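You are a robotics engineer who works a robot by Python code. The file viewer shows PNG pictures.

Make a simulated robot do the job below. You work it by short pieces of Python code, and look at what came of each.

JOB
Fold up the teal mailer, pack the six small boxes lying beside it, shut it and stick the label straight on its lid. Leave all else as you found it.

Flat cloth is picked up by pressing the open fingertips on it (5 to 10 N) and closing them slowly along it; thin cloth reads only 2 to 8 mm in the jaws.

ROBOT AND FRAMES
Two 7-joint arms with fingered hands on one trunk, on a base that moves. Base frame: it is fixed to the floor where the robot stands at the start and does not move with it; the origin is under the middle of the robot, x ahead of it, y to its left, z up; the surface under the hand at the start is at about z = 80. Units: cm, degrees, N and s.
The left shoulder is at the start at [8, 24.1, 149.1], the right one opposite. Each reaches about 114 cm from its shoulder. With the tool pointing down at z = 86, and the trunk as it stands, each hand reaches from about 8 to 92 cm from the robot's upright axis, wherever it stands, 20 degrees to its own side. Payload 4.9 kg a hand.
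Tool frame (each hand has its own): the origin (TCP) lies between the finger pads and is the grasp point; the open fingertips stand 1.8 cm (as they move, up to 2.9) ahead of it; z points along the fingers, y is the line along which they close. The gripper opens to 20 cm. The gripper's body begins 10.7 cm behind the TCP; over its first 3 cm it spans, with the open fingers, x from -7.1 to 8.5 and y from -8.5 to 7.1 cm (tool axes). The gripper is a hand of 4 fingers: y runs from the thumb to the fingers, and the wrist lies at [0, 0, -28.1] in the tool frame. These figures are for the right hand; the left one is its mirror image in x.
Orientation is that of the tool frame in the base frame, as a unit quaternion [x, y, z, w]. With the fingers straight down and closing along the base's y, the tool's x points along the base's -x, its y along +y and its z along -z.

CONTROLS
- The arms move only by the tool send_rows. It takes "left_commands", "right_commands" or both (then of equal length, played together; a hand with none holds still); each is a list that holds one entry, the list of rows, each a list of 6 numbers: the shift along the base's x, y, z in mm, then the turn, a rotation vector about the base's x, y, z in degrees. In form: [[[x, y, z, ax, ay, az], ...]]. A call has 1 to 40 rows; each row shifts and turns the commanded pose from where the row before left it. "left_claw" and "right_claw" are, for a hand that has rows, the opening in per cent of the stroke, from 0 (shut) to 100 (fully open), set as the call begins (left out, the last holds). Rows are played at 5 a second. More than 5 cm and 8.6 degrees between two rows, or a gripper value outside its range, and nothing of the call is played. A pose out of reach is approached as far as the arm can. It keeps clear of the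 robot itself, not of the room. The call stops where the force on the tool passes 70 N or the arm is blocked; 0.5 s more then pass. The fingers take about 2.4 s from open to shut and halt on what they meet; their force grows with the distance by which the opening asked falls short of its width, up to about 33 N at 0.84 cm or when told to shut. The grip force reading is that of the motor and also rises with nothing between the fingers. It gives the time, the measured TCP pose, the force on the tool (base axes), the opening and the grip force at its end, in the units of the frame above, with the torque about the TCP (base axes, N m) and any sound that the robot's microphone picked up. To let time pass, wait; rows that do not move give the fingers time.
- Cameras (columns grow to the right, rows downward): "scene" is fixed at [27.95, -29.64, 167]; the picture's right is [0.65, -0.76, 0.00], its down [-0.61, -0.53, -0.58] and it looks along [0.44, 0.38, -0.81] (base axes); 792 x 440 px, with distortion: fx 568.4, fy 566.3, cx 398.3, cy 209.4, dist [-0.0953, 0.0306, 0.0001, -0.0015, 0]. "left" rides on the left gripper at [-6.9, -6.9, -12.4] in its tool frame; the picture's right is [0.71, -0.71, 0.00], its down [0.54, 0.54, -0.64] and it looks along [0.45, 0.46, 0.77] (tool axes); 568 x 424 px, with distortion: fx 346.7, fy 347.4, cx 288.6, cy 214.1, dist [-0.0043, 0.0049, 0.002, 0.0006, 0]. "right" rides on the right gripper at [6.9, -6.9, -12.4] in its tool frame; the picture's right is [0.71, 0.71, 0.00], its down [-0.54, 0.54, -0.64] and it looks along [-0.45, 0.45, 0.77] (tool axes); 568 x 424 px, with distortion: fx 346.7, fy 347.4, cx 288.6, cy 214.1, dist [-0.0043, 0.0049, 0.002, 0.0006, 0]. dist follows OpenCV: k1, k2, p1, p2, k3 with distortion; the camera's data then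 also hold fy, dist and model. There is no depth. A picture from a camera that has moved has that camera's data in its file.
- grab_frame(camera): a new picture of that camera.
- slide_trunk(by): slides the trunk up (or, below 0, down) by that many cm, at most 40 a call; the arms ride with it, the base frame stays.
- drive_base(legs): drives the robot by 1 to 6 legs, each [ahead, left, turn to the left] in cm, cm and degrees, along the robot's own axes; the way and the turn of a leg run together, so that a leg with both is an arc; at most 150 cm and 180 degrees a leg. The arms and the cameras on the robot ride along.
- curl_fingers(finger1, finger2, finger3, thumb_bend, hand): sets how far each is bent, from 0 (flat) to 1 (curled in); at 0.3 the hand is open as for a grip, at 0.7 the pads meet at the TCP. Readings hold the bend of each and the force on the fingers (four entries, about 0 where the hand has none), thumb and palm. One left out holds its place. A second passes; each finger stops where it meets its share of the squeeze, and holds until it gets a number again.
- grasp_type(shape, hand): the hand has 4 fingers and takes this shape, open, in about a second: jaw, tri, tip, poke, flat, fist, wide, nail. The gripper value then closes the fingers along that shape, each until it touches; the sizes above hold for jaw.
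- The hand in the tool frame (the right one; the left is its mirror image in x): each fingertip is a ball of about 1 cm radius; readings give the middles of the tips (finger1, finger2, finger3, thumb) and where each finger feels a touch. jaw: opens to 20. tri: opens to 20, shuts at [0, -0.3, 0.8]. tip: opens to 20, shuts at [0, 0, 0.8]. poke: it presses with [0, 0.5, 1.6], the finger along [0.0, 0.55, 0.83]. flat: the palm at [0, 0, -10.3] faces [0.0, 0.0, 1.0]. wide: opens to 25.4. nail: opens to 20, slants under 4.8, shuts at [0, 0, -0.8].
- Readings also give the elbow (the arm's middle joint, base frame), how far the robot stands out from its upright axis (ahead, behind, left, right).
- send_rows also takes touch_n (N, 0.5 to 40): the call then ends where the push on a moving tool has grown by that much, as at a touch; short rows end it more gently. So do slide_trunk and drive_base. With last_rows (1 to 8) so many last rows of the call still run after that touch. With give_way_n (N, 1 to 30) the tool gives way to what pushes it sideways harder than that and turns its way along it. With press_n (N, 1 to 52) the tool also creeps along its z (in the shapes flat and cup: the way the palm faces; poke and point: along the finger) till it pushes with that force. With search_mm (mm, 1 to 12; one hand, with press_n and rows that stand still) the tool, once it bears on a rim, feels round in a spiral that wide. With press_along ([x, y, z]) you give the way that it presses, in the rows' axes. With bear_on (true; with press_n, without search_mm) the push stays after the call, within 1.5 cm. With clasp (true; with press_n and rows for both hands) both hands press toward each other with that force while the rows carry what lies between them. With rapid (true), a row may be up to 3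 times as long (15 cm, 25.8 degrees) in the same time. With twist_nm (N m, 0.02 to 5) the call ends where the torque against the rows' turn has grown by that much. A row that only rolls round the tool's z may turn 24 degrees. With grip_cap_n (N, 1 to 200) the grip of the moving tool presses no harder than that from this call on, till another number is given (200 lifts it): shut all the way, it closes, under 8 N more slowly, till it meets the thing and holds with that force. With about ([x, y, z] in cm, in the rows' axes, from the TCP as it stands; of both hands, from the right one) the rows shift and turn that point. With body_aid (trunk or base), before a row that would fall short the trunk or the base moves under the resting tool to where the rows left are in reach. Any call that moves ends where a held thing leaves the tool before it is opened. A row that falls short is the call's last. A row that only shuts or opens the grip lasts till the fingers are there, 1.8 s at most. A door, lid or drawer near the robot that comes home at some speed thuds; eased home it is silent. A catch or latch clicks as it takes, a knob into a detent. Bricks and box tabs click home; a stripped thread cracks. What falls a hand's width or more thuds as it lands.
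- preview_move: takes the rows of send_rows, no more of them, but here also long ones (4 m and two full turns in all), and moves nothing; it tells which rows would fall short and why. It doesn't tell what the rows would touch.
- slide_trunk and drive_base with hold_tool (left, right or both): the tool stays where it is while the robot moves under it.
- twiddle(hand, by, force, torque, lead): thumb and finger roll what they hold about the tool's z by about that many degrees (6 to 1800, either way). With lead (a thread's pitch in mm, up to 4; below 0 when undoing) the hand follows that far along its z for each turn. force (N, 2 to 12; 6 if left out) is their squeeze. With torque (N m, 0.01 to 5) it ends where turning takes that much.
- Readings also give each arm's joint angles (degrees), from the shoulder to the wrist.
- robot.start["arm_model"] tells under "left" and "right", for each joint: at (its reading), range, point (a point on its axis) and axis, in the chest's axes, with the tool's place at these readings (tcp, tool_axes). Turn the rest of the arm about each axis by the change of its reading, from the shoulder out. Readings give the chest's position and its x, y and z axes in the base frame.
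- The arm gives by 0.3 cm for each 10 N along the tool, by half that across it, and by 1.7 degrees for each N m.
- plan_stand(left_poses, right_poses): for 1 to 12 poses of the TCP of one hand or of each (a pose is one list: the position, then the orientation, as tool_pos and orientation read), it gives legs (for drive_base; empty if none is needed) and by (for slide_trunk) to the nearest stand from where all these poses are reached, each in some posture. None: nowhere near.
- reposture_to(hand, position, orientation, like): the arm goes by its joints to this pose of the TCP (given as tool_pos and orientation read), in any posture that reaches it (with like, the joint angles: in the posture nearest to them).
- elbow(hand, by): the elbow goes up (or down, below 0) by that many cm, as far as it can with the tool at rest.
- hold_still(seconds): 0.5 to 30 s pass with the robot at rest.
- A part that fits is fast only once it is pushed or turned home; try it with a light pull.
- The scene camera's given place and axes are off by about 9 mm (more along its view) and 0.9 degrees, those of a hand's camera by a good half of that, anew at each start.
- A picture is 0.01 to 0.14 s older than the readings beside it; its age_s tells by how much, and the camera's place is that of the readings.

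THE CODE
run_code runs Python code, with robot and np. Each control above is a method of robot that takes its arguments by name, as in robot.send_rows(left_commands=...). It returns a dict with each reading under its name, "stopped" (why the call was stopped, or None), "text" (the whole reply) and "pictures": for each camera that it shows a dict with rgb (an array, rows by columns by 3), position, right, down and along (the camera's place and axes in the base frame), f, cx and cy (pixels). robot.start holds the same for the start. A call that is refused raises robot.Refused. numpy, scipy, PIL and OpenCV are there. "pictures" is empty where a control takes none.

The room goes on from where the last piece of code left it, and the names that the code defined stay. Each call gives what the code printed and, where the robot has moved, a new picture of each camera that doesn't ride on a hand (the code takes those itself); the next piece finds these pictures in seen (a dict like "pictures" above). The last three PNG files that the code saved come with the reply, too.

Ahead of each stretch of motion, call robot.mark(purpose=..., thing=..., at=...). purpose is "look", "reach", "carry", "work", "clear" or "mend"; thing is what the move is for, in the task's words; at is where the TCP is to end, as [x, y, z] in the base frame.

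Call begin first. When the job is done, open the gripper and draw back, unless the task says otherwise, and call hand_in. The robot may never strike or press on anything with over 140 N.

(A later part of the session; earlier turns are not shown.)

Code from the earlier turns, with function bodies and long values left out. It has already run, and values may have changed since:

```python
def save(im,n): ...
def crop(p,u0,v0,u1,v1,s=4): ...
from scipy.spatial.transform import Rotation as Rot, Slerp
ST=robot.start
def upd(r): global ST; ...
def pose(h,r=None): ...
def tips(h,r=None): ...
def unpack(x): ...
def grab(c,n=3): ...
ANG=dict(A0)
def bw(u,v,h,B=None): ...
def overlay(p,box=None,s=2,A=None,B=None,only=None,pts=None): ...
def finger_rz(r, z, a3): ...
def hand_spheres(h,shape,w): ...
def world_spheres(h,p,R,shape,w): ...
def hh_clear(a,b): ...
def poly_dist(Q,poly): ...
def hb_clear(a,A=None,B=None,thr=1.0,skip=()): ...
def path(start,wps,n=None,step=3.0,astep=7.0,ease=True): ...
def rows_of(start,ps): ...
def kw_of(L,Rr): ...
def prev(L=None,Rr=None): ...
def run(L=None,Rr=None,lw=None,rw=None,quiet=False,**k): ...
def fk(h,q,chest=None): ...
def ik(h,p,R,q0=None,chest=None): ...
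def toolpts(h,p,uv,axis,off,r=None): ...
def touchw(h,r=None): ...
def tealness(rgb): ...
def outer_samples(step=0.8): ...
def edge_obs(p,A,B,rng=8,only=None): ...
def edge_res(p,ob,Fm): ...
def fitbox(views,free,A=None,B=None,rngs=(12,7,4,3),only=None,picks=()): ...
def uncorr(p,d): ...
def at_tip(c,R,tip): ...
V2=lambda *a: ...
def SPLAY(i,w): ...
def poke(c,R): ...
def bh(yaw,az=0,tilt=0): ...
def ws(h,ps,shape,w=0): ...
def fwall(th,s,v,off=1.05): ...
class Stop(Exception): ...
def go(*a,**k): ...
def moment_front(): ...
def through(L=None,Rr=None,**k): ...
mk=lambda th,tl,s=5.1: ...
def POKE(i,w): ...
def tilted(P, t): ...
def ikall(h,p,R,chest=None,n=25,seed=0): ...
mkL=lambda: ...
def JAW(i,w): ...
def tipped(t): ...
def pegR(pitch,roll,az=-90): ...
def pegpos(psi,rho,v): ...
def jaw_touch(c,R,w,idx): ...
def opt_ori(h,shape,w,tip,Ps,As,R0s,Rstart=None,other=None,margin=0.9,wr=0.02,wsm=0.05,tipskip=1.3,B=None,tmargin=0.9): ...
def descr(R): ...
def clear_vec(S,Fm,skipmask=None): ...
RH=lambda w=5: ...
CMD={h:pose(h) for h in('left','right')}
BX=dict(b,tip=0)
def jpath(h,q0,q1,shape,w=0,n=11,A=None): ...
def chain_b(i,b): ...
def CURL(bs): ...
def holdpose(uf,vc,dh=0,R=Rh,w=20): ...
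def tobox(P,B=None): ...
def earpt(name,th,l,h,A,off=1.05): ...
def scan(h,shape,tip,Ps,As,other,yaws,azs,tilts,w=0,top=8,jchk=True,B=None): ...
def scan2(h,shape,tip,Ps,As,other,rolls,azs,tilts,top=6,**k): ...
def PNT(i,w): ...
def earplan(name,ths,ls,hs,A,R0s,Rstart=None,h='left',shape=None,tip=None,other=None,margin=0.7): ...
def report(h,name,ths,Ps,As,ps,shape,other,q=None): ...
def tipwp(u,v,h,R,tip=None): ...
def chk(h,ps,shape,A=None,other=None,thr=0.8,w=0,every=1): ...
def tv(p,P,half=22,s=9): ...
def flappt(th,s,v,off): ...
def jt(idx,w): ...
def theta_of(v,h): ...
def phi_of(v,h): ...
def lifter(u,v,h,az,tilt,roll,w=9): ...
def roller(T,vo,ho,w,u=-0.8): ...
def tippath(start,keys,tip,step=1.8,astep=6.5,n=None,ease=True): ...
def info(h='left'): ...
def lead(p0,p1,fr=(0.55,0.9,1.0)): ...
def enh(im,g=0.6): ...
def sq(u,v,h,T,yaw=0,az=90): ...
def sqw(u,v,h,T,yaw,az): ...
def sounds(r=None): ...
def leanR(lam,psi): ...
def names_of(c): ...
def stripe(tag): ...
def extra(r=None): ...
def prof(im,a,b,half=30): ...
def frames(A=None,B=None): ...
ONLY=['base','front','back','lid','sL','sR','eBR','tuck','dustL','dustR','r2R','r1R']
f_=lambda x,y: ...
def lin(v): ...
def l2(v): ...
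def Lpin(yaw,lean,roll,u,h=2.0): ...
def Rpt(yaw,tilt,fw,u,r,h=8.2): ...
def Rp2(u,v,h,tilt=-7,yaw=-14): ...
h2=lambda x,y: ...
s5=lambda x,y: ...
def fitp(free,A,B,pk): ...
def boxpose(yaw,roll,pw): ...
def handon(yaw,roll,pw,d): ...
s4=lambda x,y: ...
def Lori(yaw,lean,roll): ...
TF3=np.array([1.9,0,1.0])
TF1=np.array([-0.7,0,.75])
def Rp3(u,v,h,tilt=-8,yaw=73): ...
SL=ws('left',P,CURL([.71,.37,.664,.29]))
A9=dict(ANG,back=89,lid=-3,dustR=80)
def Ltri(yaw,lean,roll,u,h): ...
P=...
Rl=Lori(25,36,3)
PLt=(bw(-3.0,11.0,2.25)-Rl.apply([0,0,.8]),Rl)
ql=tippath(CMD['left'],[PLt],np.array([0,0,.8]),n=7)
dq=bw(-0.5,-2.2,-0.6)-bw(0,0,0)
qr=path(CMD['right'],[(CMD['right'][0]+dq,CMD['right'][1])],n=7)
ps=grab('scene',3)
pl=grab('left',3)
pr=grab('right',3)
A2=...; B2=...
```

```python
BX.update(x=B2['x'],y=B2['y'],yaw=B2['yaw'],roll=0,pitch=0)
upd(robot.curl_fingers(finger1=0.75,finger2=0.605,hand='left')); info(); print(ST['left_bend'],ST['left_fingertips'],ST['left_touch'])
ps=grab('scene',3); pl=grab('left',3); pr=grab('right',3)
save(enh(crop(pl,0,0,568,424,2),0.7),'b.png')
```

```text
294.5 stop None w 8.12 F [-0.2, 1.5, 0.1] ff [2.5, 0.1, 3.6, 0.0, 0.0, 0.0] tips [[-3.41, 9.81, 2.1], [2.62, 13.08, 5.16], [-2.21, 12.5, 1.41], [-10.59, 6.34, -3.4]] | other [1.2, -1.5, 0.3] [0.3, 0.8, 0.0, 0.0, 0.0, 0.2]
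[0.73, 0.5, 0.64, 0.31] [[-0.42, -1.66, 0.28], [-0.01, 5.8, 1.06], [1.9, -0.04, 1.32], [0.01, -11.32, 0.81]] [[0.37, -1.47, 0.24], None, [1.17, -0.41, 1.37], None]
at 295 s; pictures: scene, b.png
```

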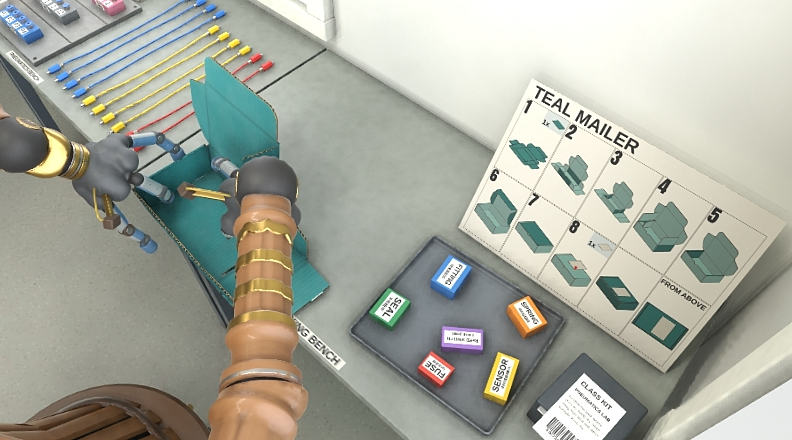

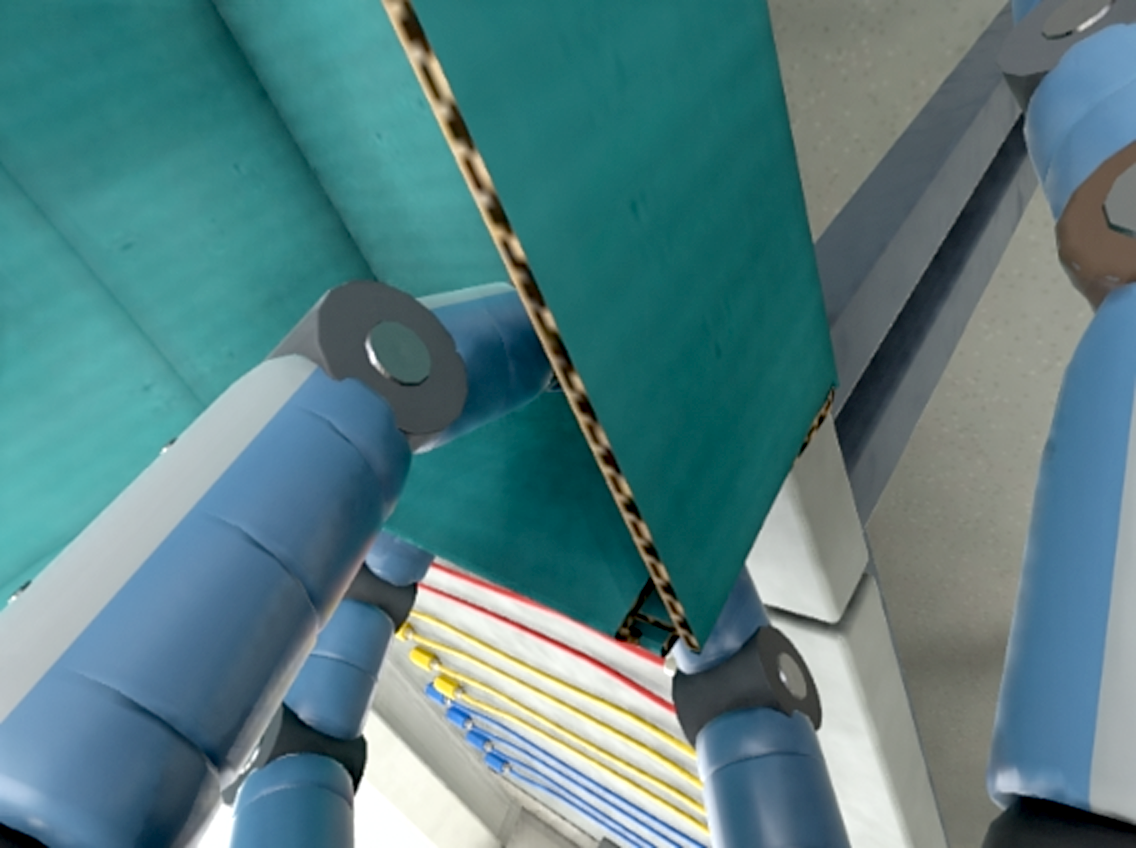

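```python
upd(robot.curl_fingers(finger1=0.79,finger2=0.61,hand='left')); info(); print(ST['left_bend'],ST['left_fingertips'],ST['left_touch'])
ps=grab('scene',3); pl=grab('left',4); pr=grab('right',3)
save(enh(crop(pl,0,0,568,424,2),0.7),'b.png')
```

```text
295.5 stop None w 8.62 F [1.2, 0.8, 0.5] ff [7.2, 2.2, 5.8, 0.0, 0.1, 0.0] tips [[-3.12, 10.16, 2.42], [1.01, 12.58, 4.22], [-2.16, 12.54, 1.58], [-10.56, 6.32, -3.36]] | other [-0.5, -1.4, 0.1] [0.3, 0.1, 0.0, 0.0, 0.0, 0.7]
[0.73, 0.58, 0.64, 0.31] [[-0.28, -1.17, 0.22], [0.23, 3.86, 1.01], [1.87, 0.08, 1.29], [0.01, -11.32, 0.81]] [[0.38, -0.87, 0.17], [-0.61, 3.53, 1.0], [1.18, -0.19, 1.39], None]
at 295 s; pictures: scene, b.png
```

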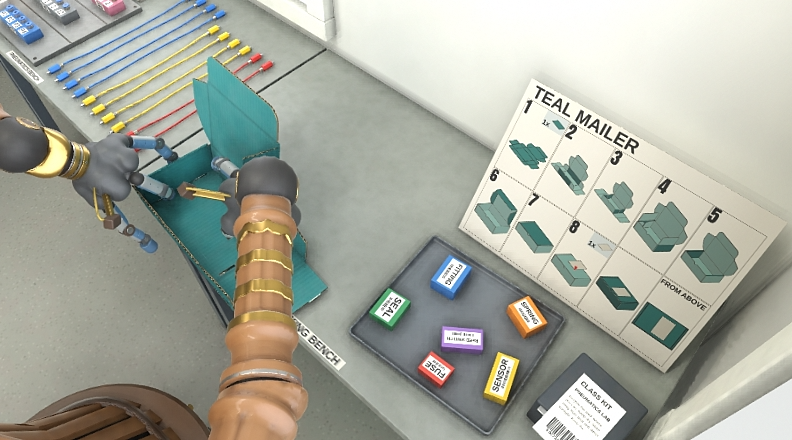

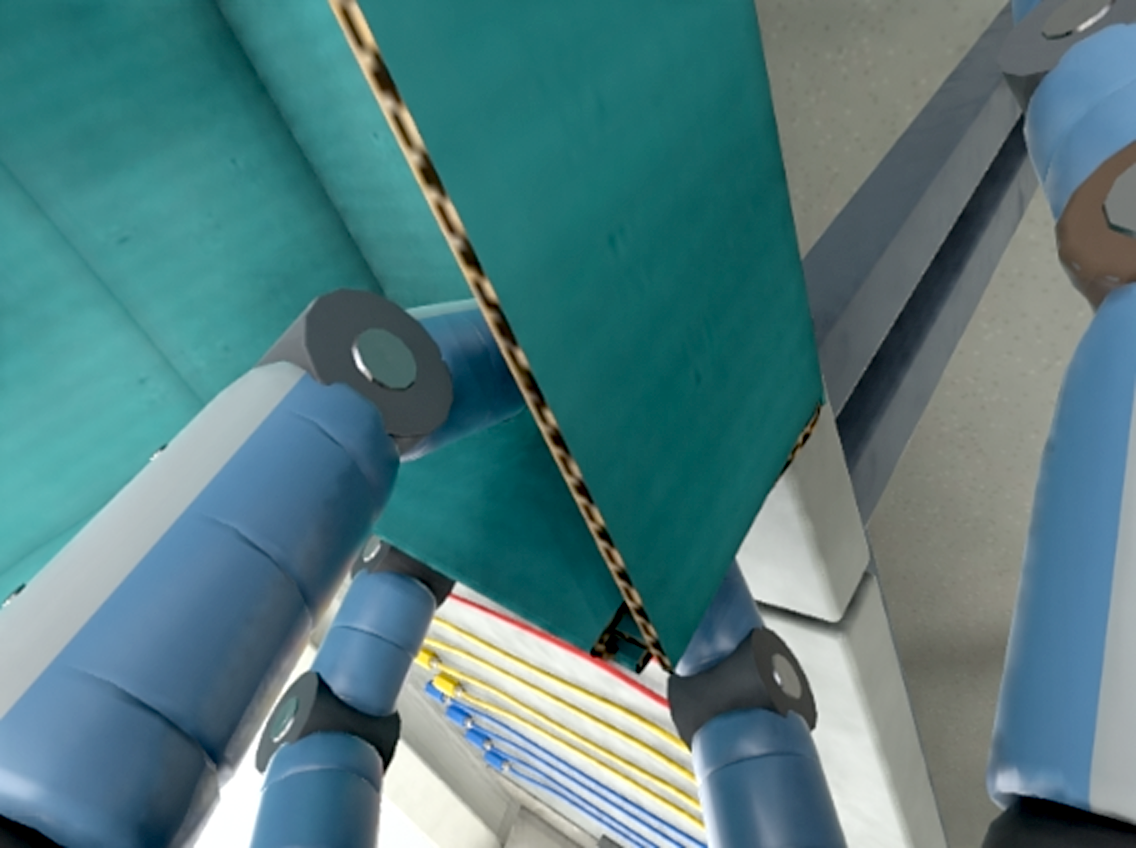

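```python
p_,R_=CMD['left']
through(lead(CMD['left'],(p_+[0,0,-1.0],R_),(.4,.8,1,1))); info()
upd(robot.curl_fingers(finger2=0.44,hand='right')); info(); print(ST['right_bend'])
ps=grab('scene',3); pl=grab('left',4); pr=grab('right',3)
save(enh(crop(pl,0,0,568,424,2),0.7),'b.png')
A2,B2=fitbox([ps,pl,pr],['x','y','yaw','roll','pitch','back','front','lid','sR','dustR'],A=dict(ANG,front=82,back=82,dustR=125),B=dict(BX,roll=0.1,pitch=.1),only=ONLY+['eFR'],rngs=(12,7,4,3))
save(overlay(ps,(80,20,400,360),4,A2,B2),'a.png'); save(overlay(pl,None,2,A2,B2,only=['front','sL','r1L','r2L']),'b.png'); save(overlay(pr,None,2,A2,B2),'c.png')
print(tobox(tips('left'),B2).round(2).tolist(),tobox(tips('right'),B2).round(2).tolist())
```

```text
t 296.4 stopped: None
left pos [49.29 45.98 82.55] z [ 0.58 -0.11 -0.81] y [0.78 0.35 0.52] F [-2.8, 2.1, 12.2] w 8.67 fingers ff [8.3, 2.2, 17.3, 0.0, 0.0, 0.0]
   q [65.9, 53.6, -139.3, 116.6, -4.5, -63.3, 110.1] elb [21.92, 86.31, 120.23] tips [[48.61, 45.28, 81.92], [52.6, 47.38, 83.72], [49.93, 47.52, 81.17], [40.92, 41.9, 76.06]]
  + left_touch [[0.28, -0.93, 0.17], [-0.57, 3.4, 0.9], [1.51, -0.23, 2.02], None]
  + right_touch [[5.87, 1.18, -9.94], [1.64, 2.75, 0.35], None, None]
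  + left joints allow a turn about the tool's z of [310.0, -100.0]
296.4 stop None w 8.67 F [-2.8, 2.1, 12.2] ff [8.3, 2.2, 17.3, 0.0, 0.0, 0.0] tips [[-3.3, 10.1, 1.87], [0.57, 12.42, 3.67], [-2.11, 12.41, 1.12], [-10.79, 6.28, -3.99]] | other [-1.2, 0.0, 0.7] [0.3, 0.5, 0.1, 0.0, 0.0, 0.8]
297.6 stop None w 8.67 F [-2.7, 2.4, 10.7] ff [8.3, 2.3, 16.4, 0.0, 0.0, 0.0] tips [[-3.28, 10.09, 1.87], [0.57, 12.42, 3.66], [-2.11, 12.4, 1.12], [-10.77, 6.25, -3.97]] | other [-0.7, -0.4, -0.1] [0.1, 0.1, 0.1, 0.0, 0.0, 0.6]
[0.3, 0.45, 0.7, 0.68]
{'x': (51.48, 0.1), 'y': (34.97, 0.12), 'yaw': (-4.77, 0.21), 'roll': (0.21, 0.22), 'pitch': (-4.03, 3.53), 'back': (79.61, 3.87), 'front': (101.63, 15.41), 'lid': (-5.14, 1.15), 'sR': (1.17, 1.05), 'dustR': (123.28, 2.28)} [71, 9, 12] med 0.28
[[-3.71, 10.03, 1.87], [0.09, 12.46, 3.66], [-2.59, 12.37, 1.12], [-11.09, 6.0, -3.97]] [[5.38, 2.53, 9.81], [12.48, -6.13, 5.82], [5.36, -7.73, 3.57], [3.87, -6.77, 3.96]]
at 298 s; pictures: scene, a.png, b.png, c.png
```

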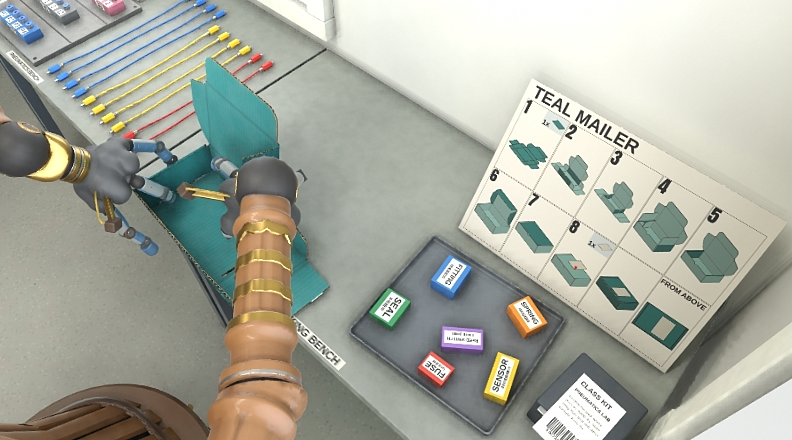

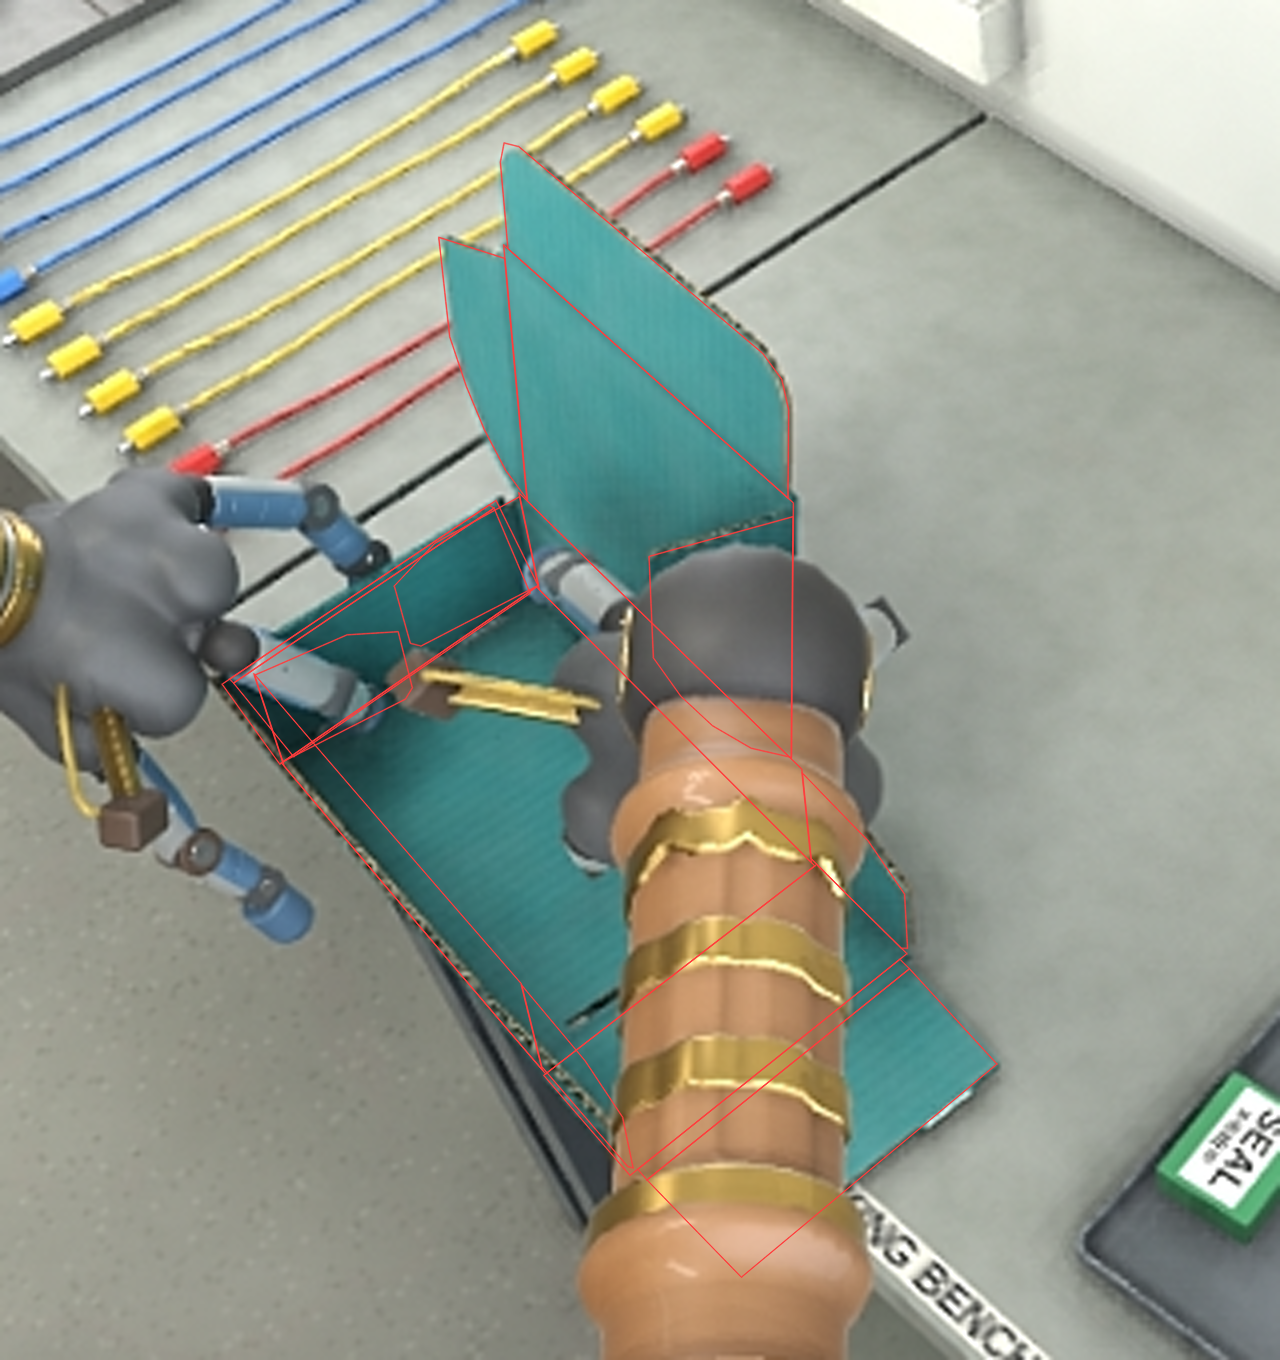

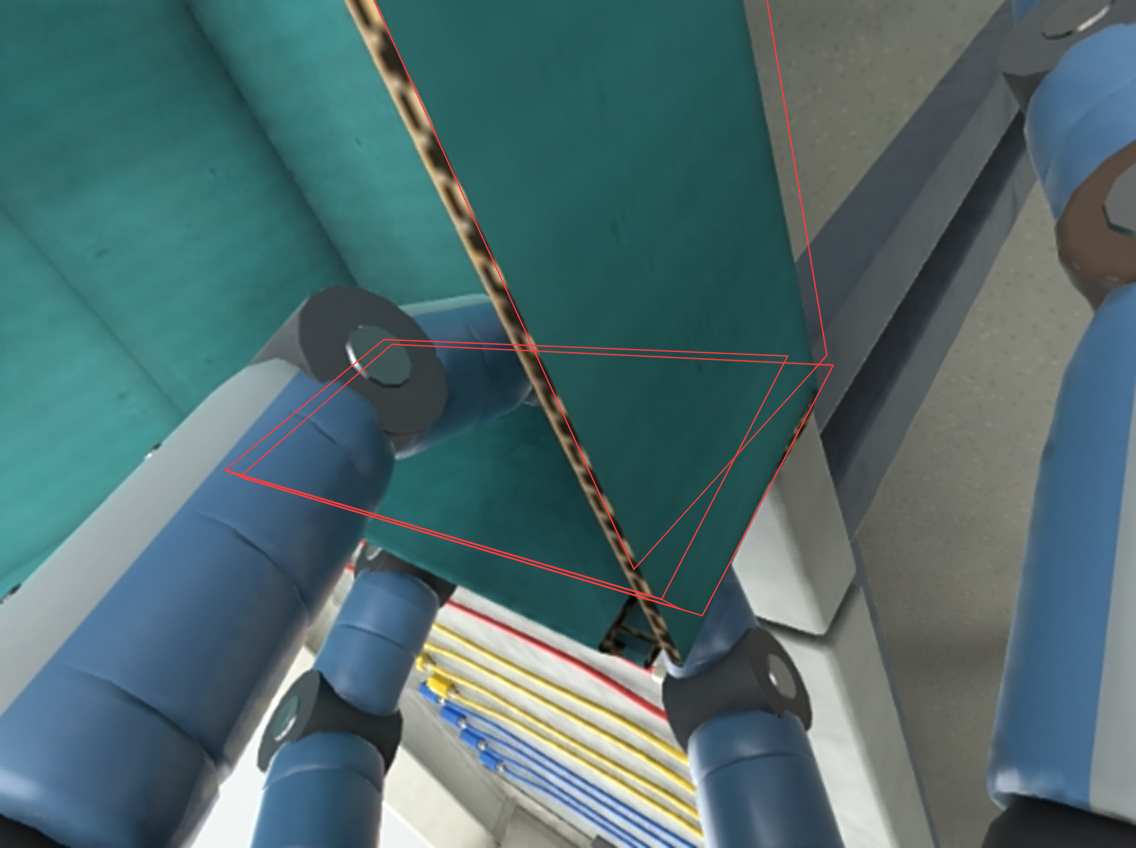

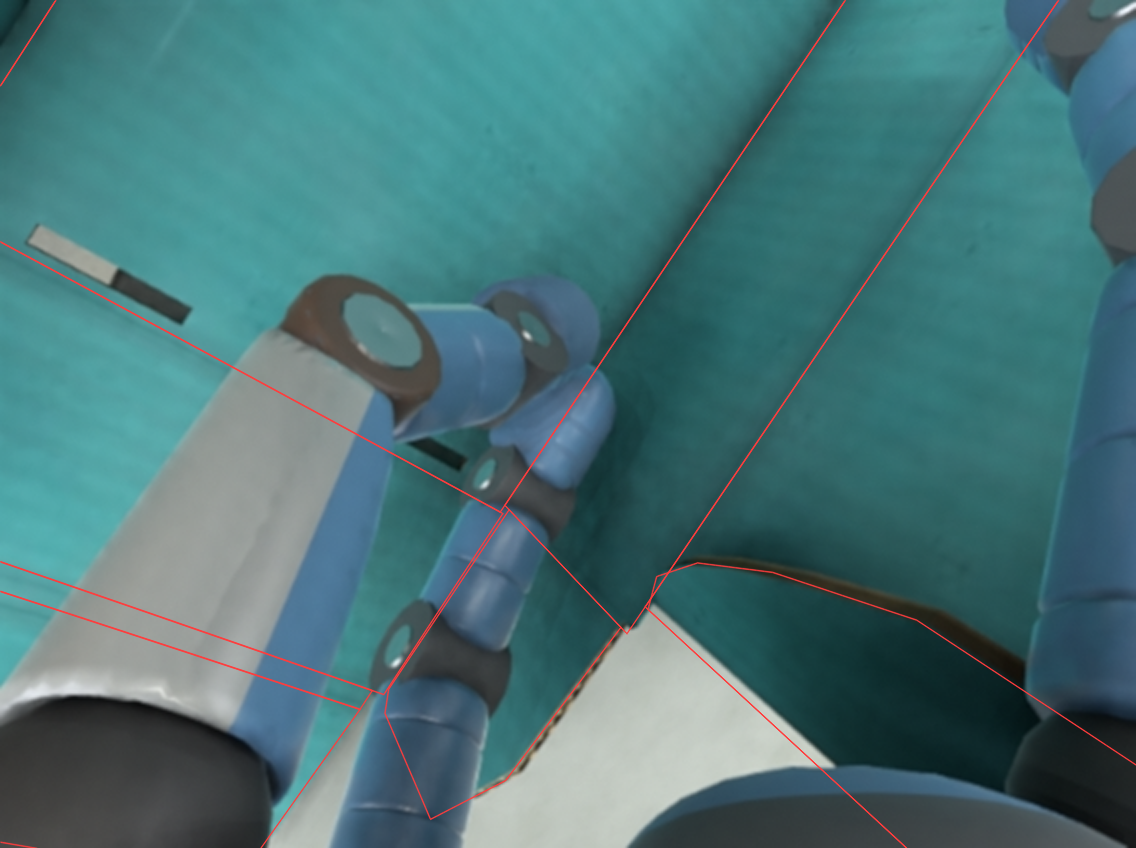

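```python
pk=[(pl,'sL',(-7.5,11.5,0),h2(812,405)),(pl,'sL',(-7.5,18.1,0),h2(649,664)),(pl,'front',(-13.8,11.25,0),h2(676,658)),(ps,'r2R',(6.82,-25.1,0),s4(998,1064)),(ps,'dustL',(25.7,16.05,0),s4(441,238)),(pr,'base',(-2.2,-10.57,.12),h2(191,310)),(pr,'base',(-5.37,-10.57,.12),h2(38,225))]
A2,B2=fitbox([ps,pl,pr],['x','y','yaw','roll','pitch','back','front','lid','sR','dustR','sL'],A=dict(ANG,front=82,back=82,dustR=123),B=dict(BX,yaw=-4.5,roll=0.1,pitch=.1),only=ONLY+['eFR'],rngs=(5,4,3),picks=pk)
BX.update(x=B2['x'],y=B2['y'],yaw=B2['yaw']); ANG.update(front=A2['front'],back=A2['back'],lid=A2['lid'],dustR=85,r1L=50,r2L=130)
SL=ws('left',pose('left'),CURL([.72,.585,.665,.29]))
print(tobox(CMD['right'][0]),descr(CMD['right'][1]))
shR=CURL([.3,.45,.7,.68])
E1=(bw(2.4,-10.5,6.3),bh(0,80,32)); E2=(bw(0.2,-15.0,9.2),bh(0,85,30)); E3=(bw(-5.8,-15.3,11.5),bh(-6,88,22)); E4=(bw(-6.3,-9.0,12.6),bh(-14,88,8))
PR2=Rp2(2.3,10.9,9.7,tilt=-7,yaw=-17)
qe=path(CMD['right'],[E1,E2,E3,E4,PR2],step=2.6,astep=7)
for k,s in enumerate(qe):
    S=ws('right',s,shR); print(k,tobox(s[0]).round(1),hb_clear(S,A=dict(ANG,dustR=max(80,120-20*k)),thr=.7),hh_clear(S,SL))
print(hh_clear(ws('right',Rp2(2.3,10.9,7.8,tilt=-7,yaw=-17),shR),SL))
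prev(Rr=qe)
```

```text
{'x': (51.27, 0.03), 'y': (34.97, 0.02), 'yaw': (-4.55, 0.13), 'roll': (0.15, 0.15), 'pitch': (0.5, 0.09), 'back': (82.25, 0.67), 'front': (85.63, 0.35), 'lid': (-3.27, 0.9), 'sR': (1.61, 0.64), 'dustR': (123.36, 0.57), 'sL': (91.17, 0.39)} [72, 10, 15] med 0.46
[ 5.51 -7.28  4.66] yaw -6 az 73 tilt 32
0 [ 4.5 -8.1  5. ] {'dustR:f1.0': 0.49} (np.float64(9.01), 'f1.2', 'f1.0')
1 [ 3.  -9.7  5.8] {} (np.float64(9.02), 'f1.2', 'f1.0')
2 [  1.9 -11.5   6.8] {'back:f2.2': -0.2, 'lid:f2.2': 0.03, 'dustR:f2.2': 0.03, 'eBR:f2.2': -0.1} (np.float64(9.77), 'f1.2', 'f1.0')
3 [  1.2 -13.8   8.1] {'eBR:f2.2': 0.52} (np.float64(11.35), 'f1.2', 'f1.0')
4 [  0.2 -15.    9.2] {} (np.float64(11.92), 'f1.2', 'f1.0')
5 [ -2.2 -15.2  10.2] {} (np.float64(10.87), 'f1.2', 'body')
6 [ -4.9 -15.3  11. ] {} (np.float64(9.67), 'f1.2', 'cam')
7 [ -5.8 -15.2  11.6] {} (np.float64(9.17), 'f1.2', 'cam')
8 [ -6.  -13.1  12.2] {} (np.float64(7.56), 'f1.2', 'body')
9 [ -6.2 -10.2  12.5] {} (np.float64(5.18), 'f1.2', 'f1.0')
10 [-6.3 -7.9 12.6] {} (np.float64(3.36), 'f1.2', 'f1.0')
11 [-5.8 -5.8 12.6] {} (np.float64(2.3), 'f1.2', 'f1.0')
12 [-4.7 -3.8 12.5] {} (np.float64(2.37), 'f1.2', 'f1.0')
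13 [-3.1 -1.7 12.3] {} (np.float64(3.03), 'f1.2', 'f2.0')
14 [-1.7 -0.2 12. ] {} (np.float64(1.88), 'f1.2', 'f2.1')
15 [-0.9  0.6 11.8] {} (np.float64(1.53), 'f1.2', 'f2.1')
(np.float64(0.97), 'f1.2', 'f2.1')
every row is in reach
right fingertips at the last pose, as now bent (base frame): [[54.4, 45.5, 89.8], [57.6, 34.2, 91.4], [50.0, 34.5, 91.2], [48.9, 36.0, 91.1]]
at 298 s; pictures: scene
```

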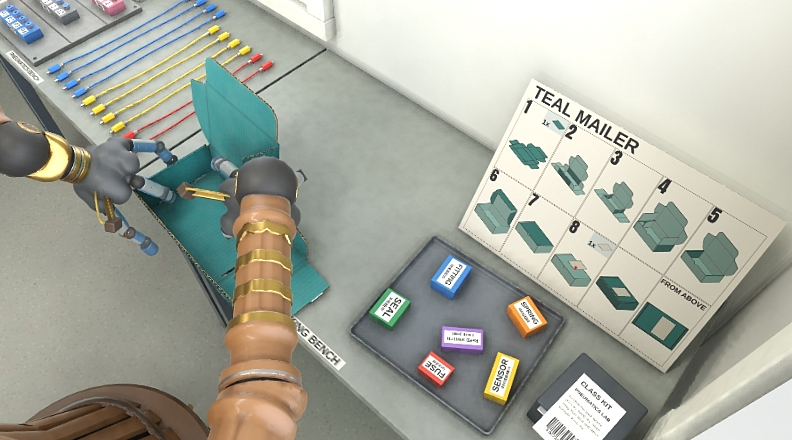

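```python
E1=(bw(3.1,-10.3,6.3),bh(-3,78,32)); E1b=(bw(2.6,-13.6,8.6),bh(-2,82,31)); E2=(bw(0.0,-15.8,10.0),bh(0,85,29)); E3=(bw(-5.6,-15.3,11.6),bh(-6,88,22))
qe=path(CMD['right'],[E1,E1b,E2,E3],step=2.4,astep=7)
for k,s in enumerate(qe):
    S=ws('right',s,shR); print(k,tobox(s[0]).round(1),hb_clear(S,A=dict(ANG,dustR=max(80,120-15*k)),thr=.7))
robot.mark(purpose='reach',thing='rim of the left wall of the mailer',at=[float(x) for x in PR2[0]])
run(Rr=qe,quiet=True); info(); print(ST['right_bend'],tobox(pose('right')[0]).round(1))
ps=grab('scene',3); pl=grab('left',4); pr=grab('right',3)
A2,B2=fitbox([ps,pl,pr],['x','y','yaw','back','lid','sR','dustR'],A=dict(ANG,dustR=80),B=dict(BX),only=ONLY+['eFR'],rngs=(12,7,4,3))
save(overlay(ps,(80,20,400,360),4,A2,B2),'a.png'); save(overlay(pl,None,2,A2,B2,only=['front','sL','r1L','r2L']),'b.png'); save(overlay(pr,None,2,A2,B2),'c.png')
```

```text
0 [ 4.7 -8.   5. ] {'dustR:f1.0': 0.38}
1 [ 3.5 -9.5  5.8] {}
2 [  2.9 -11.1   6.8] {}
3 [  2.8 -12.8   8.1] {}
4 [  2.2 -14.3   9. ] {}
5 [  0.6 -15.7   9.8] {}
6 [ -1.2 -15.9  10.4] {}
7 [ -3.1 -15.9  11. ] {}
8 [ -4.7 -15.6  11.4] {}
9 [ -5.6 -15.3  11.6] {}
299.7 stop stopped in row 9 (left hand): the held thing left the tool; the commanded pose is now the measured one w 8.67 F [-1.0, 0.6, 3.7] ff [5.5, 0.0, 9.1, 0.1, 0.0, 0.0] tips [[-3.65, 10.22, 1.83], [0.03, 12.05, 3.42], [-2.24, 12.35, 1.12], [-10.8, 6.1, -4.02]] | other [0.4, 0.1, -0.7] [0.1, 0.0, 0.1, 0.1, 0.1, 0.0]
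[0.3, 0.44, 0.7, 0.68] [ -1.1 -16.2  10.5]
{'x': (54.37, 0.7), 'y': (31.13, 3.0), 'yaw': (-0.94, 7.63), 'back': (107.43, 1.89), 'lid': (-50.46, 5.71), 'sR': (-61.75, 29.28), 'dustR': (136.56, 46.46)} [19, 0, 3] med 0.47
at 300 s; pictures: scene, a.png, b.png, c.png
```

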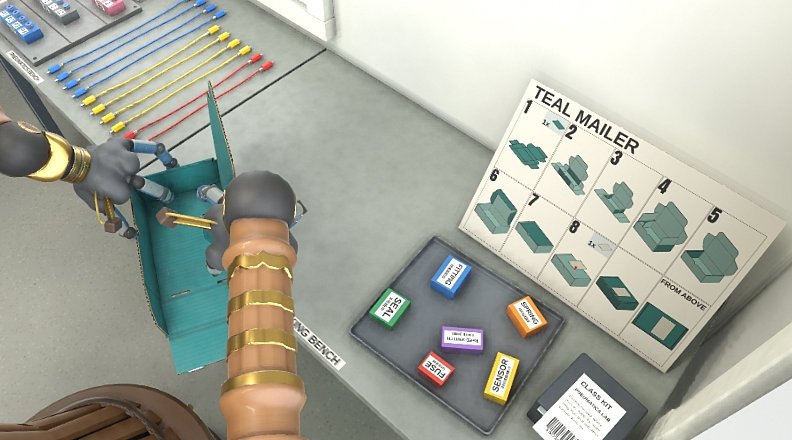

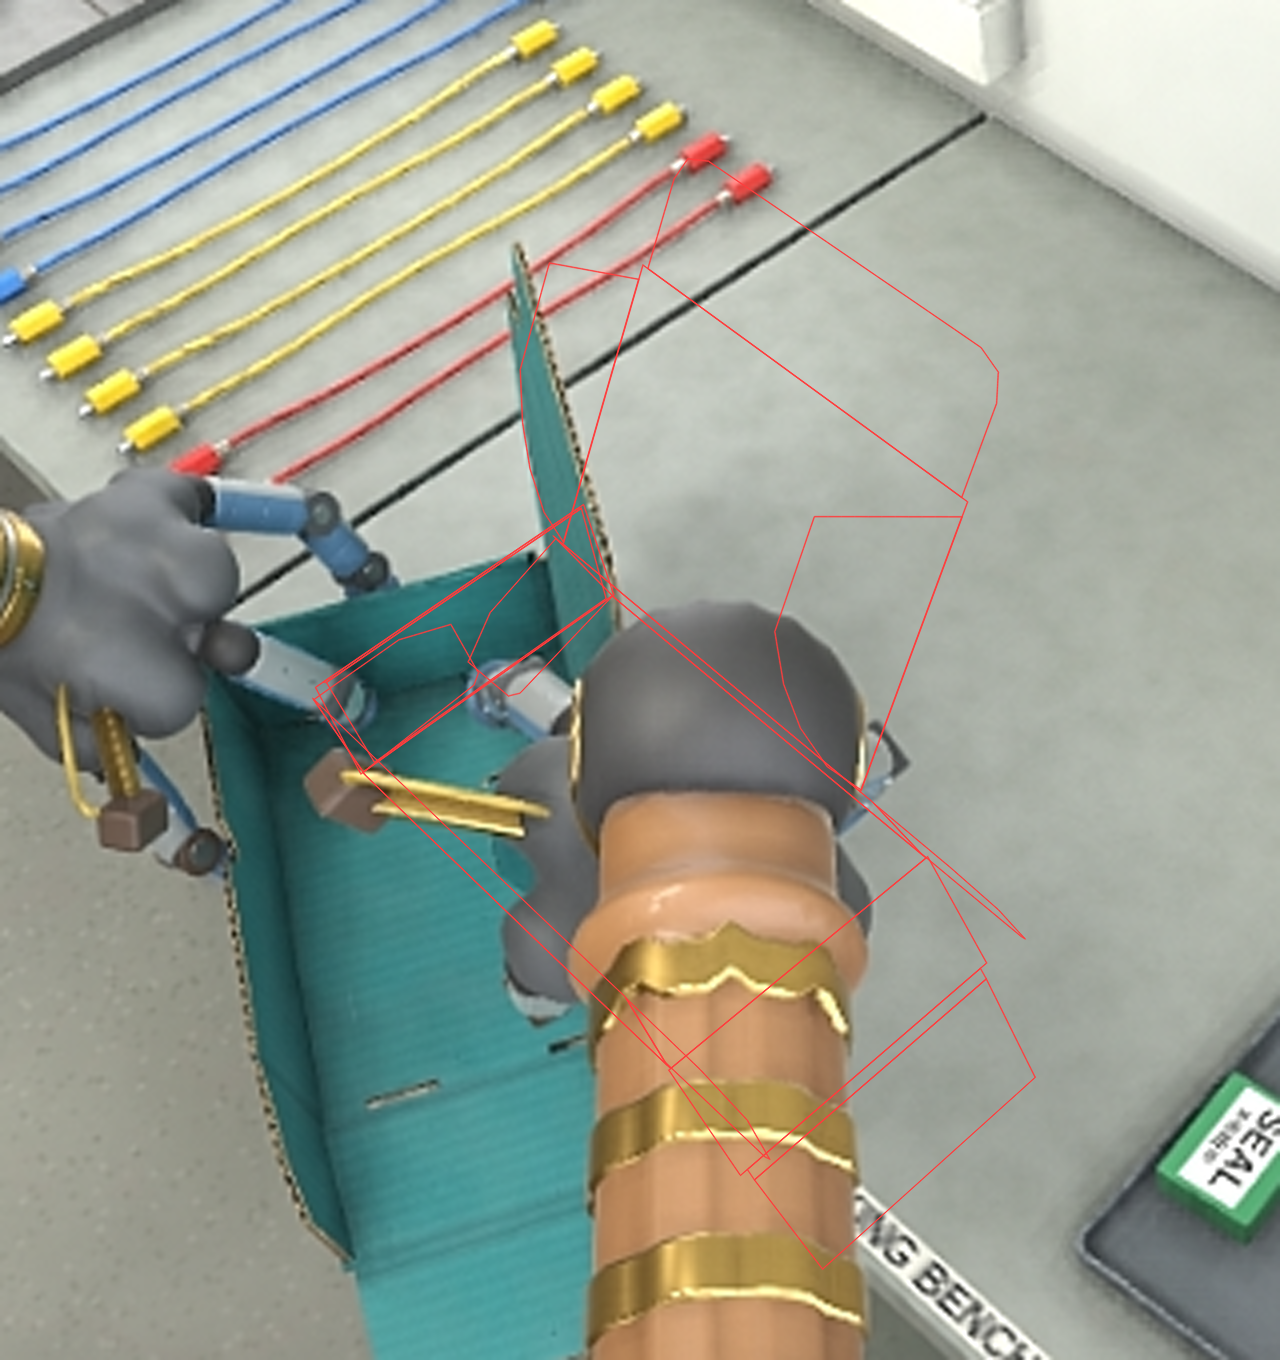

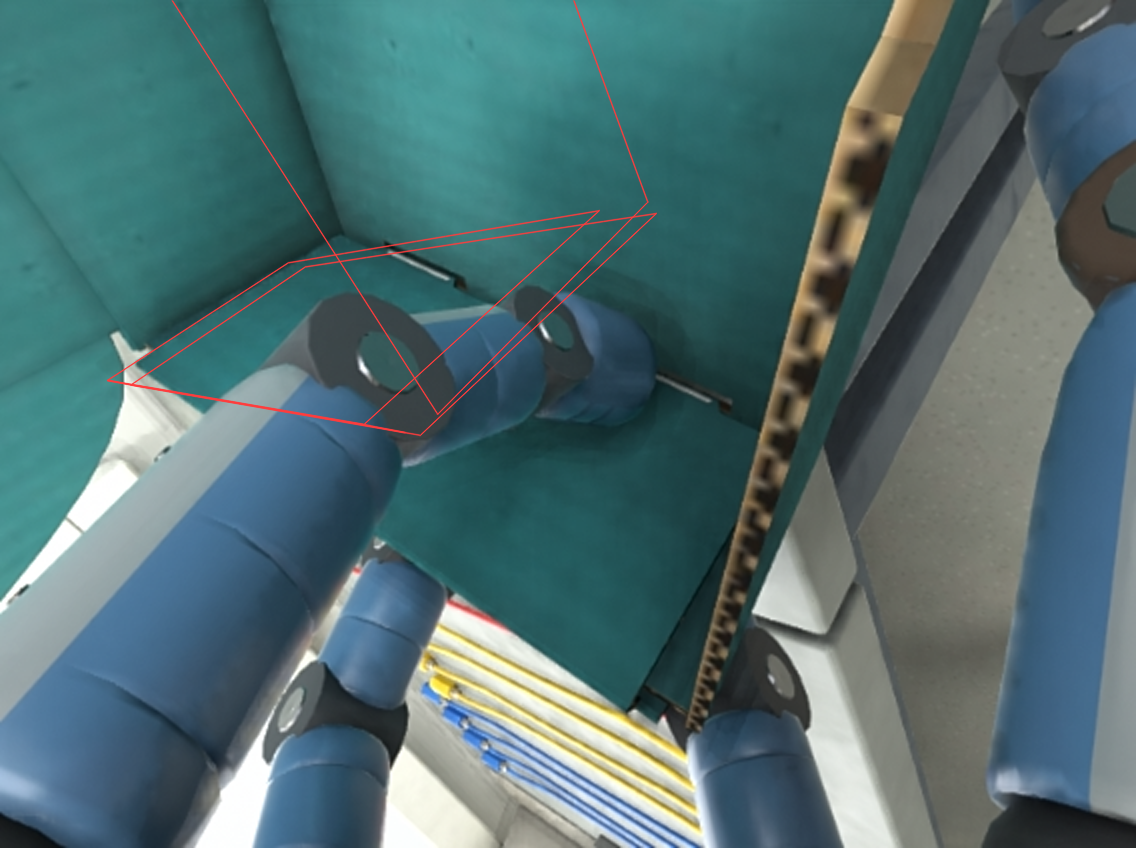

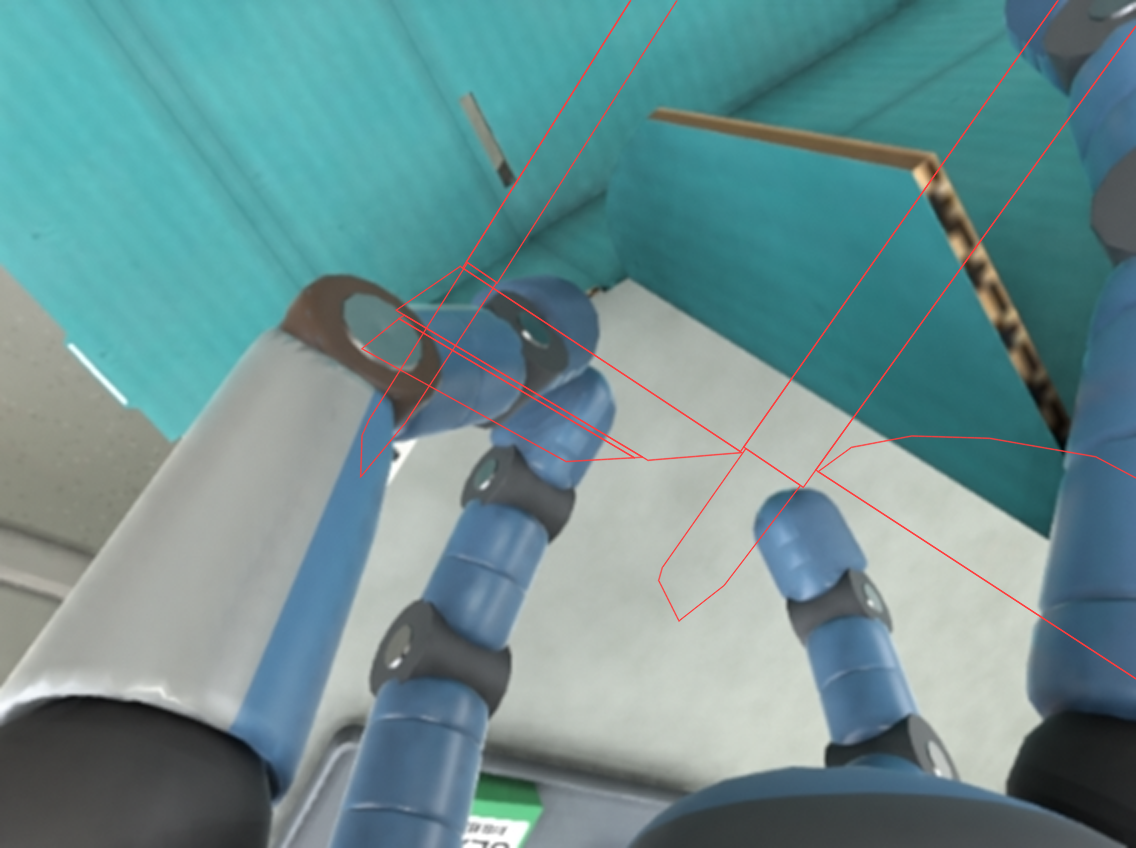

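```python
CMD['left']=pose('left')
ps=grab('scene',4); pl=grab('left',8); pr=grab('right',4)
pk=[(pl,'base',(5.65,10.57,.12),h2(385,243)),(pl,'base',(2.45,10.57,.12),h2(467,281)),(pl,'base',(-5.37,10.57,.12),h2(733,401)),(pl,'front',(-13.8,11.25,0),h2(692,732)),(pl,'back',(13.95,10.6,0),h2(114,333)),(ps,'base',(-5.37,-10.8,.12),s4(367,1104)),(ps,'base',(-2.2,-10.8,.12),s4(440,1084)),(ps,'sR',(-7.5,-18.1,0),s4(352,1272)),(pr,'base',(2.45,-10.8,.12),h2(467,95)),(pr,'base',(5.65,-10.8,.12),h2(512,185)),(pr,'dustR',(25.7,-16.05,0),h2(925,160)),(pr,'dustR',(20.2,-16.08,0),h2(655,114)),(pr,'lid',(14.05,-10.5,0),h2(630,279))]
A3,B3=fitp(['x','y','yaw','roll','pitch','front','back','lid','dustR'],dict(ANG,dustR=85),dict(BX,x=47.5,y=35,yaw=-27,roll=.5,pitch=0.1),pk)
A2,B2=fitbox([ps,pl,pr],['x','y','yaw','roll','pitch','back','front','lid','sR','dustR'],A=A3,B=B3,only=ONLY+['eFR'],rngs=(5,4,3),picks=pk)
save(overlay(ps,(80,20,400,400),3,A2,B2),'a.png'); save(overlay(pl,None,2,A2,B2),'b.png'); save(enh(crop(pl,170,105,390,220,7),0.6),'c.png')
print(tobox(tips('left'),B2).round(2).tolist(),tobox(tips('right'),B2).round(2).tolist(),tobox(pose('right')[0],B2))
```

```text
{'x': np.float64(46.61), 'y': np.float64(35.22), 'yaw': np.float64(-26.67), 'roll': np.float64(-0.27), 'pitch': np.float64(0.61), 'front': np.float64(85.56), 'back': np.float64(81.01), 'lid': np.float64(2.02), 'dustR': np.float64(85.63)} [-3.  -0.4 -1.2 -0.3  1.3  0.6  0.2 -0.3  1.4  1.1 -0.2 -0.7  0.1 -1.5 -2.  -0.8 -1.2 -0.7  0.7  0.4  0.2 -0.1 -0.3  0.1 -0.4  2. ]
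{'x': (46.62, 0.04), 'y': (35.25, 0.02), 'yaw': (-26.84, 0.09), 'roll': (-0.31, 0.07), 'pitch': (0.26, 0.21), 'back': (80.2, 0.45), 'front': (86.13, 0.47), 'lid': (2.52, 0.54), 'sR': (-0.31, 0.36), 'dustR': (85.62, 0.32)} [76, 6, 11] med 0.35
[[-2.98, 9.93, 1.83], [-0.27, 13.01, 3.42], [-2.49, 12.43, 1.12], [-8.03, 3.4, -4.02]] [[5.82, -4.03, 14.7], [16.23, -10.5, 10.0], [9.55, -14.05, 9.26], [7.83, -13.71, 9.69]] [  9.34 -13.53  10.45]
at 300 s; pictures: a.png, b.png, c.png
```

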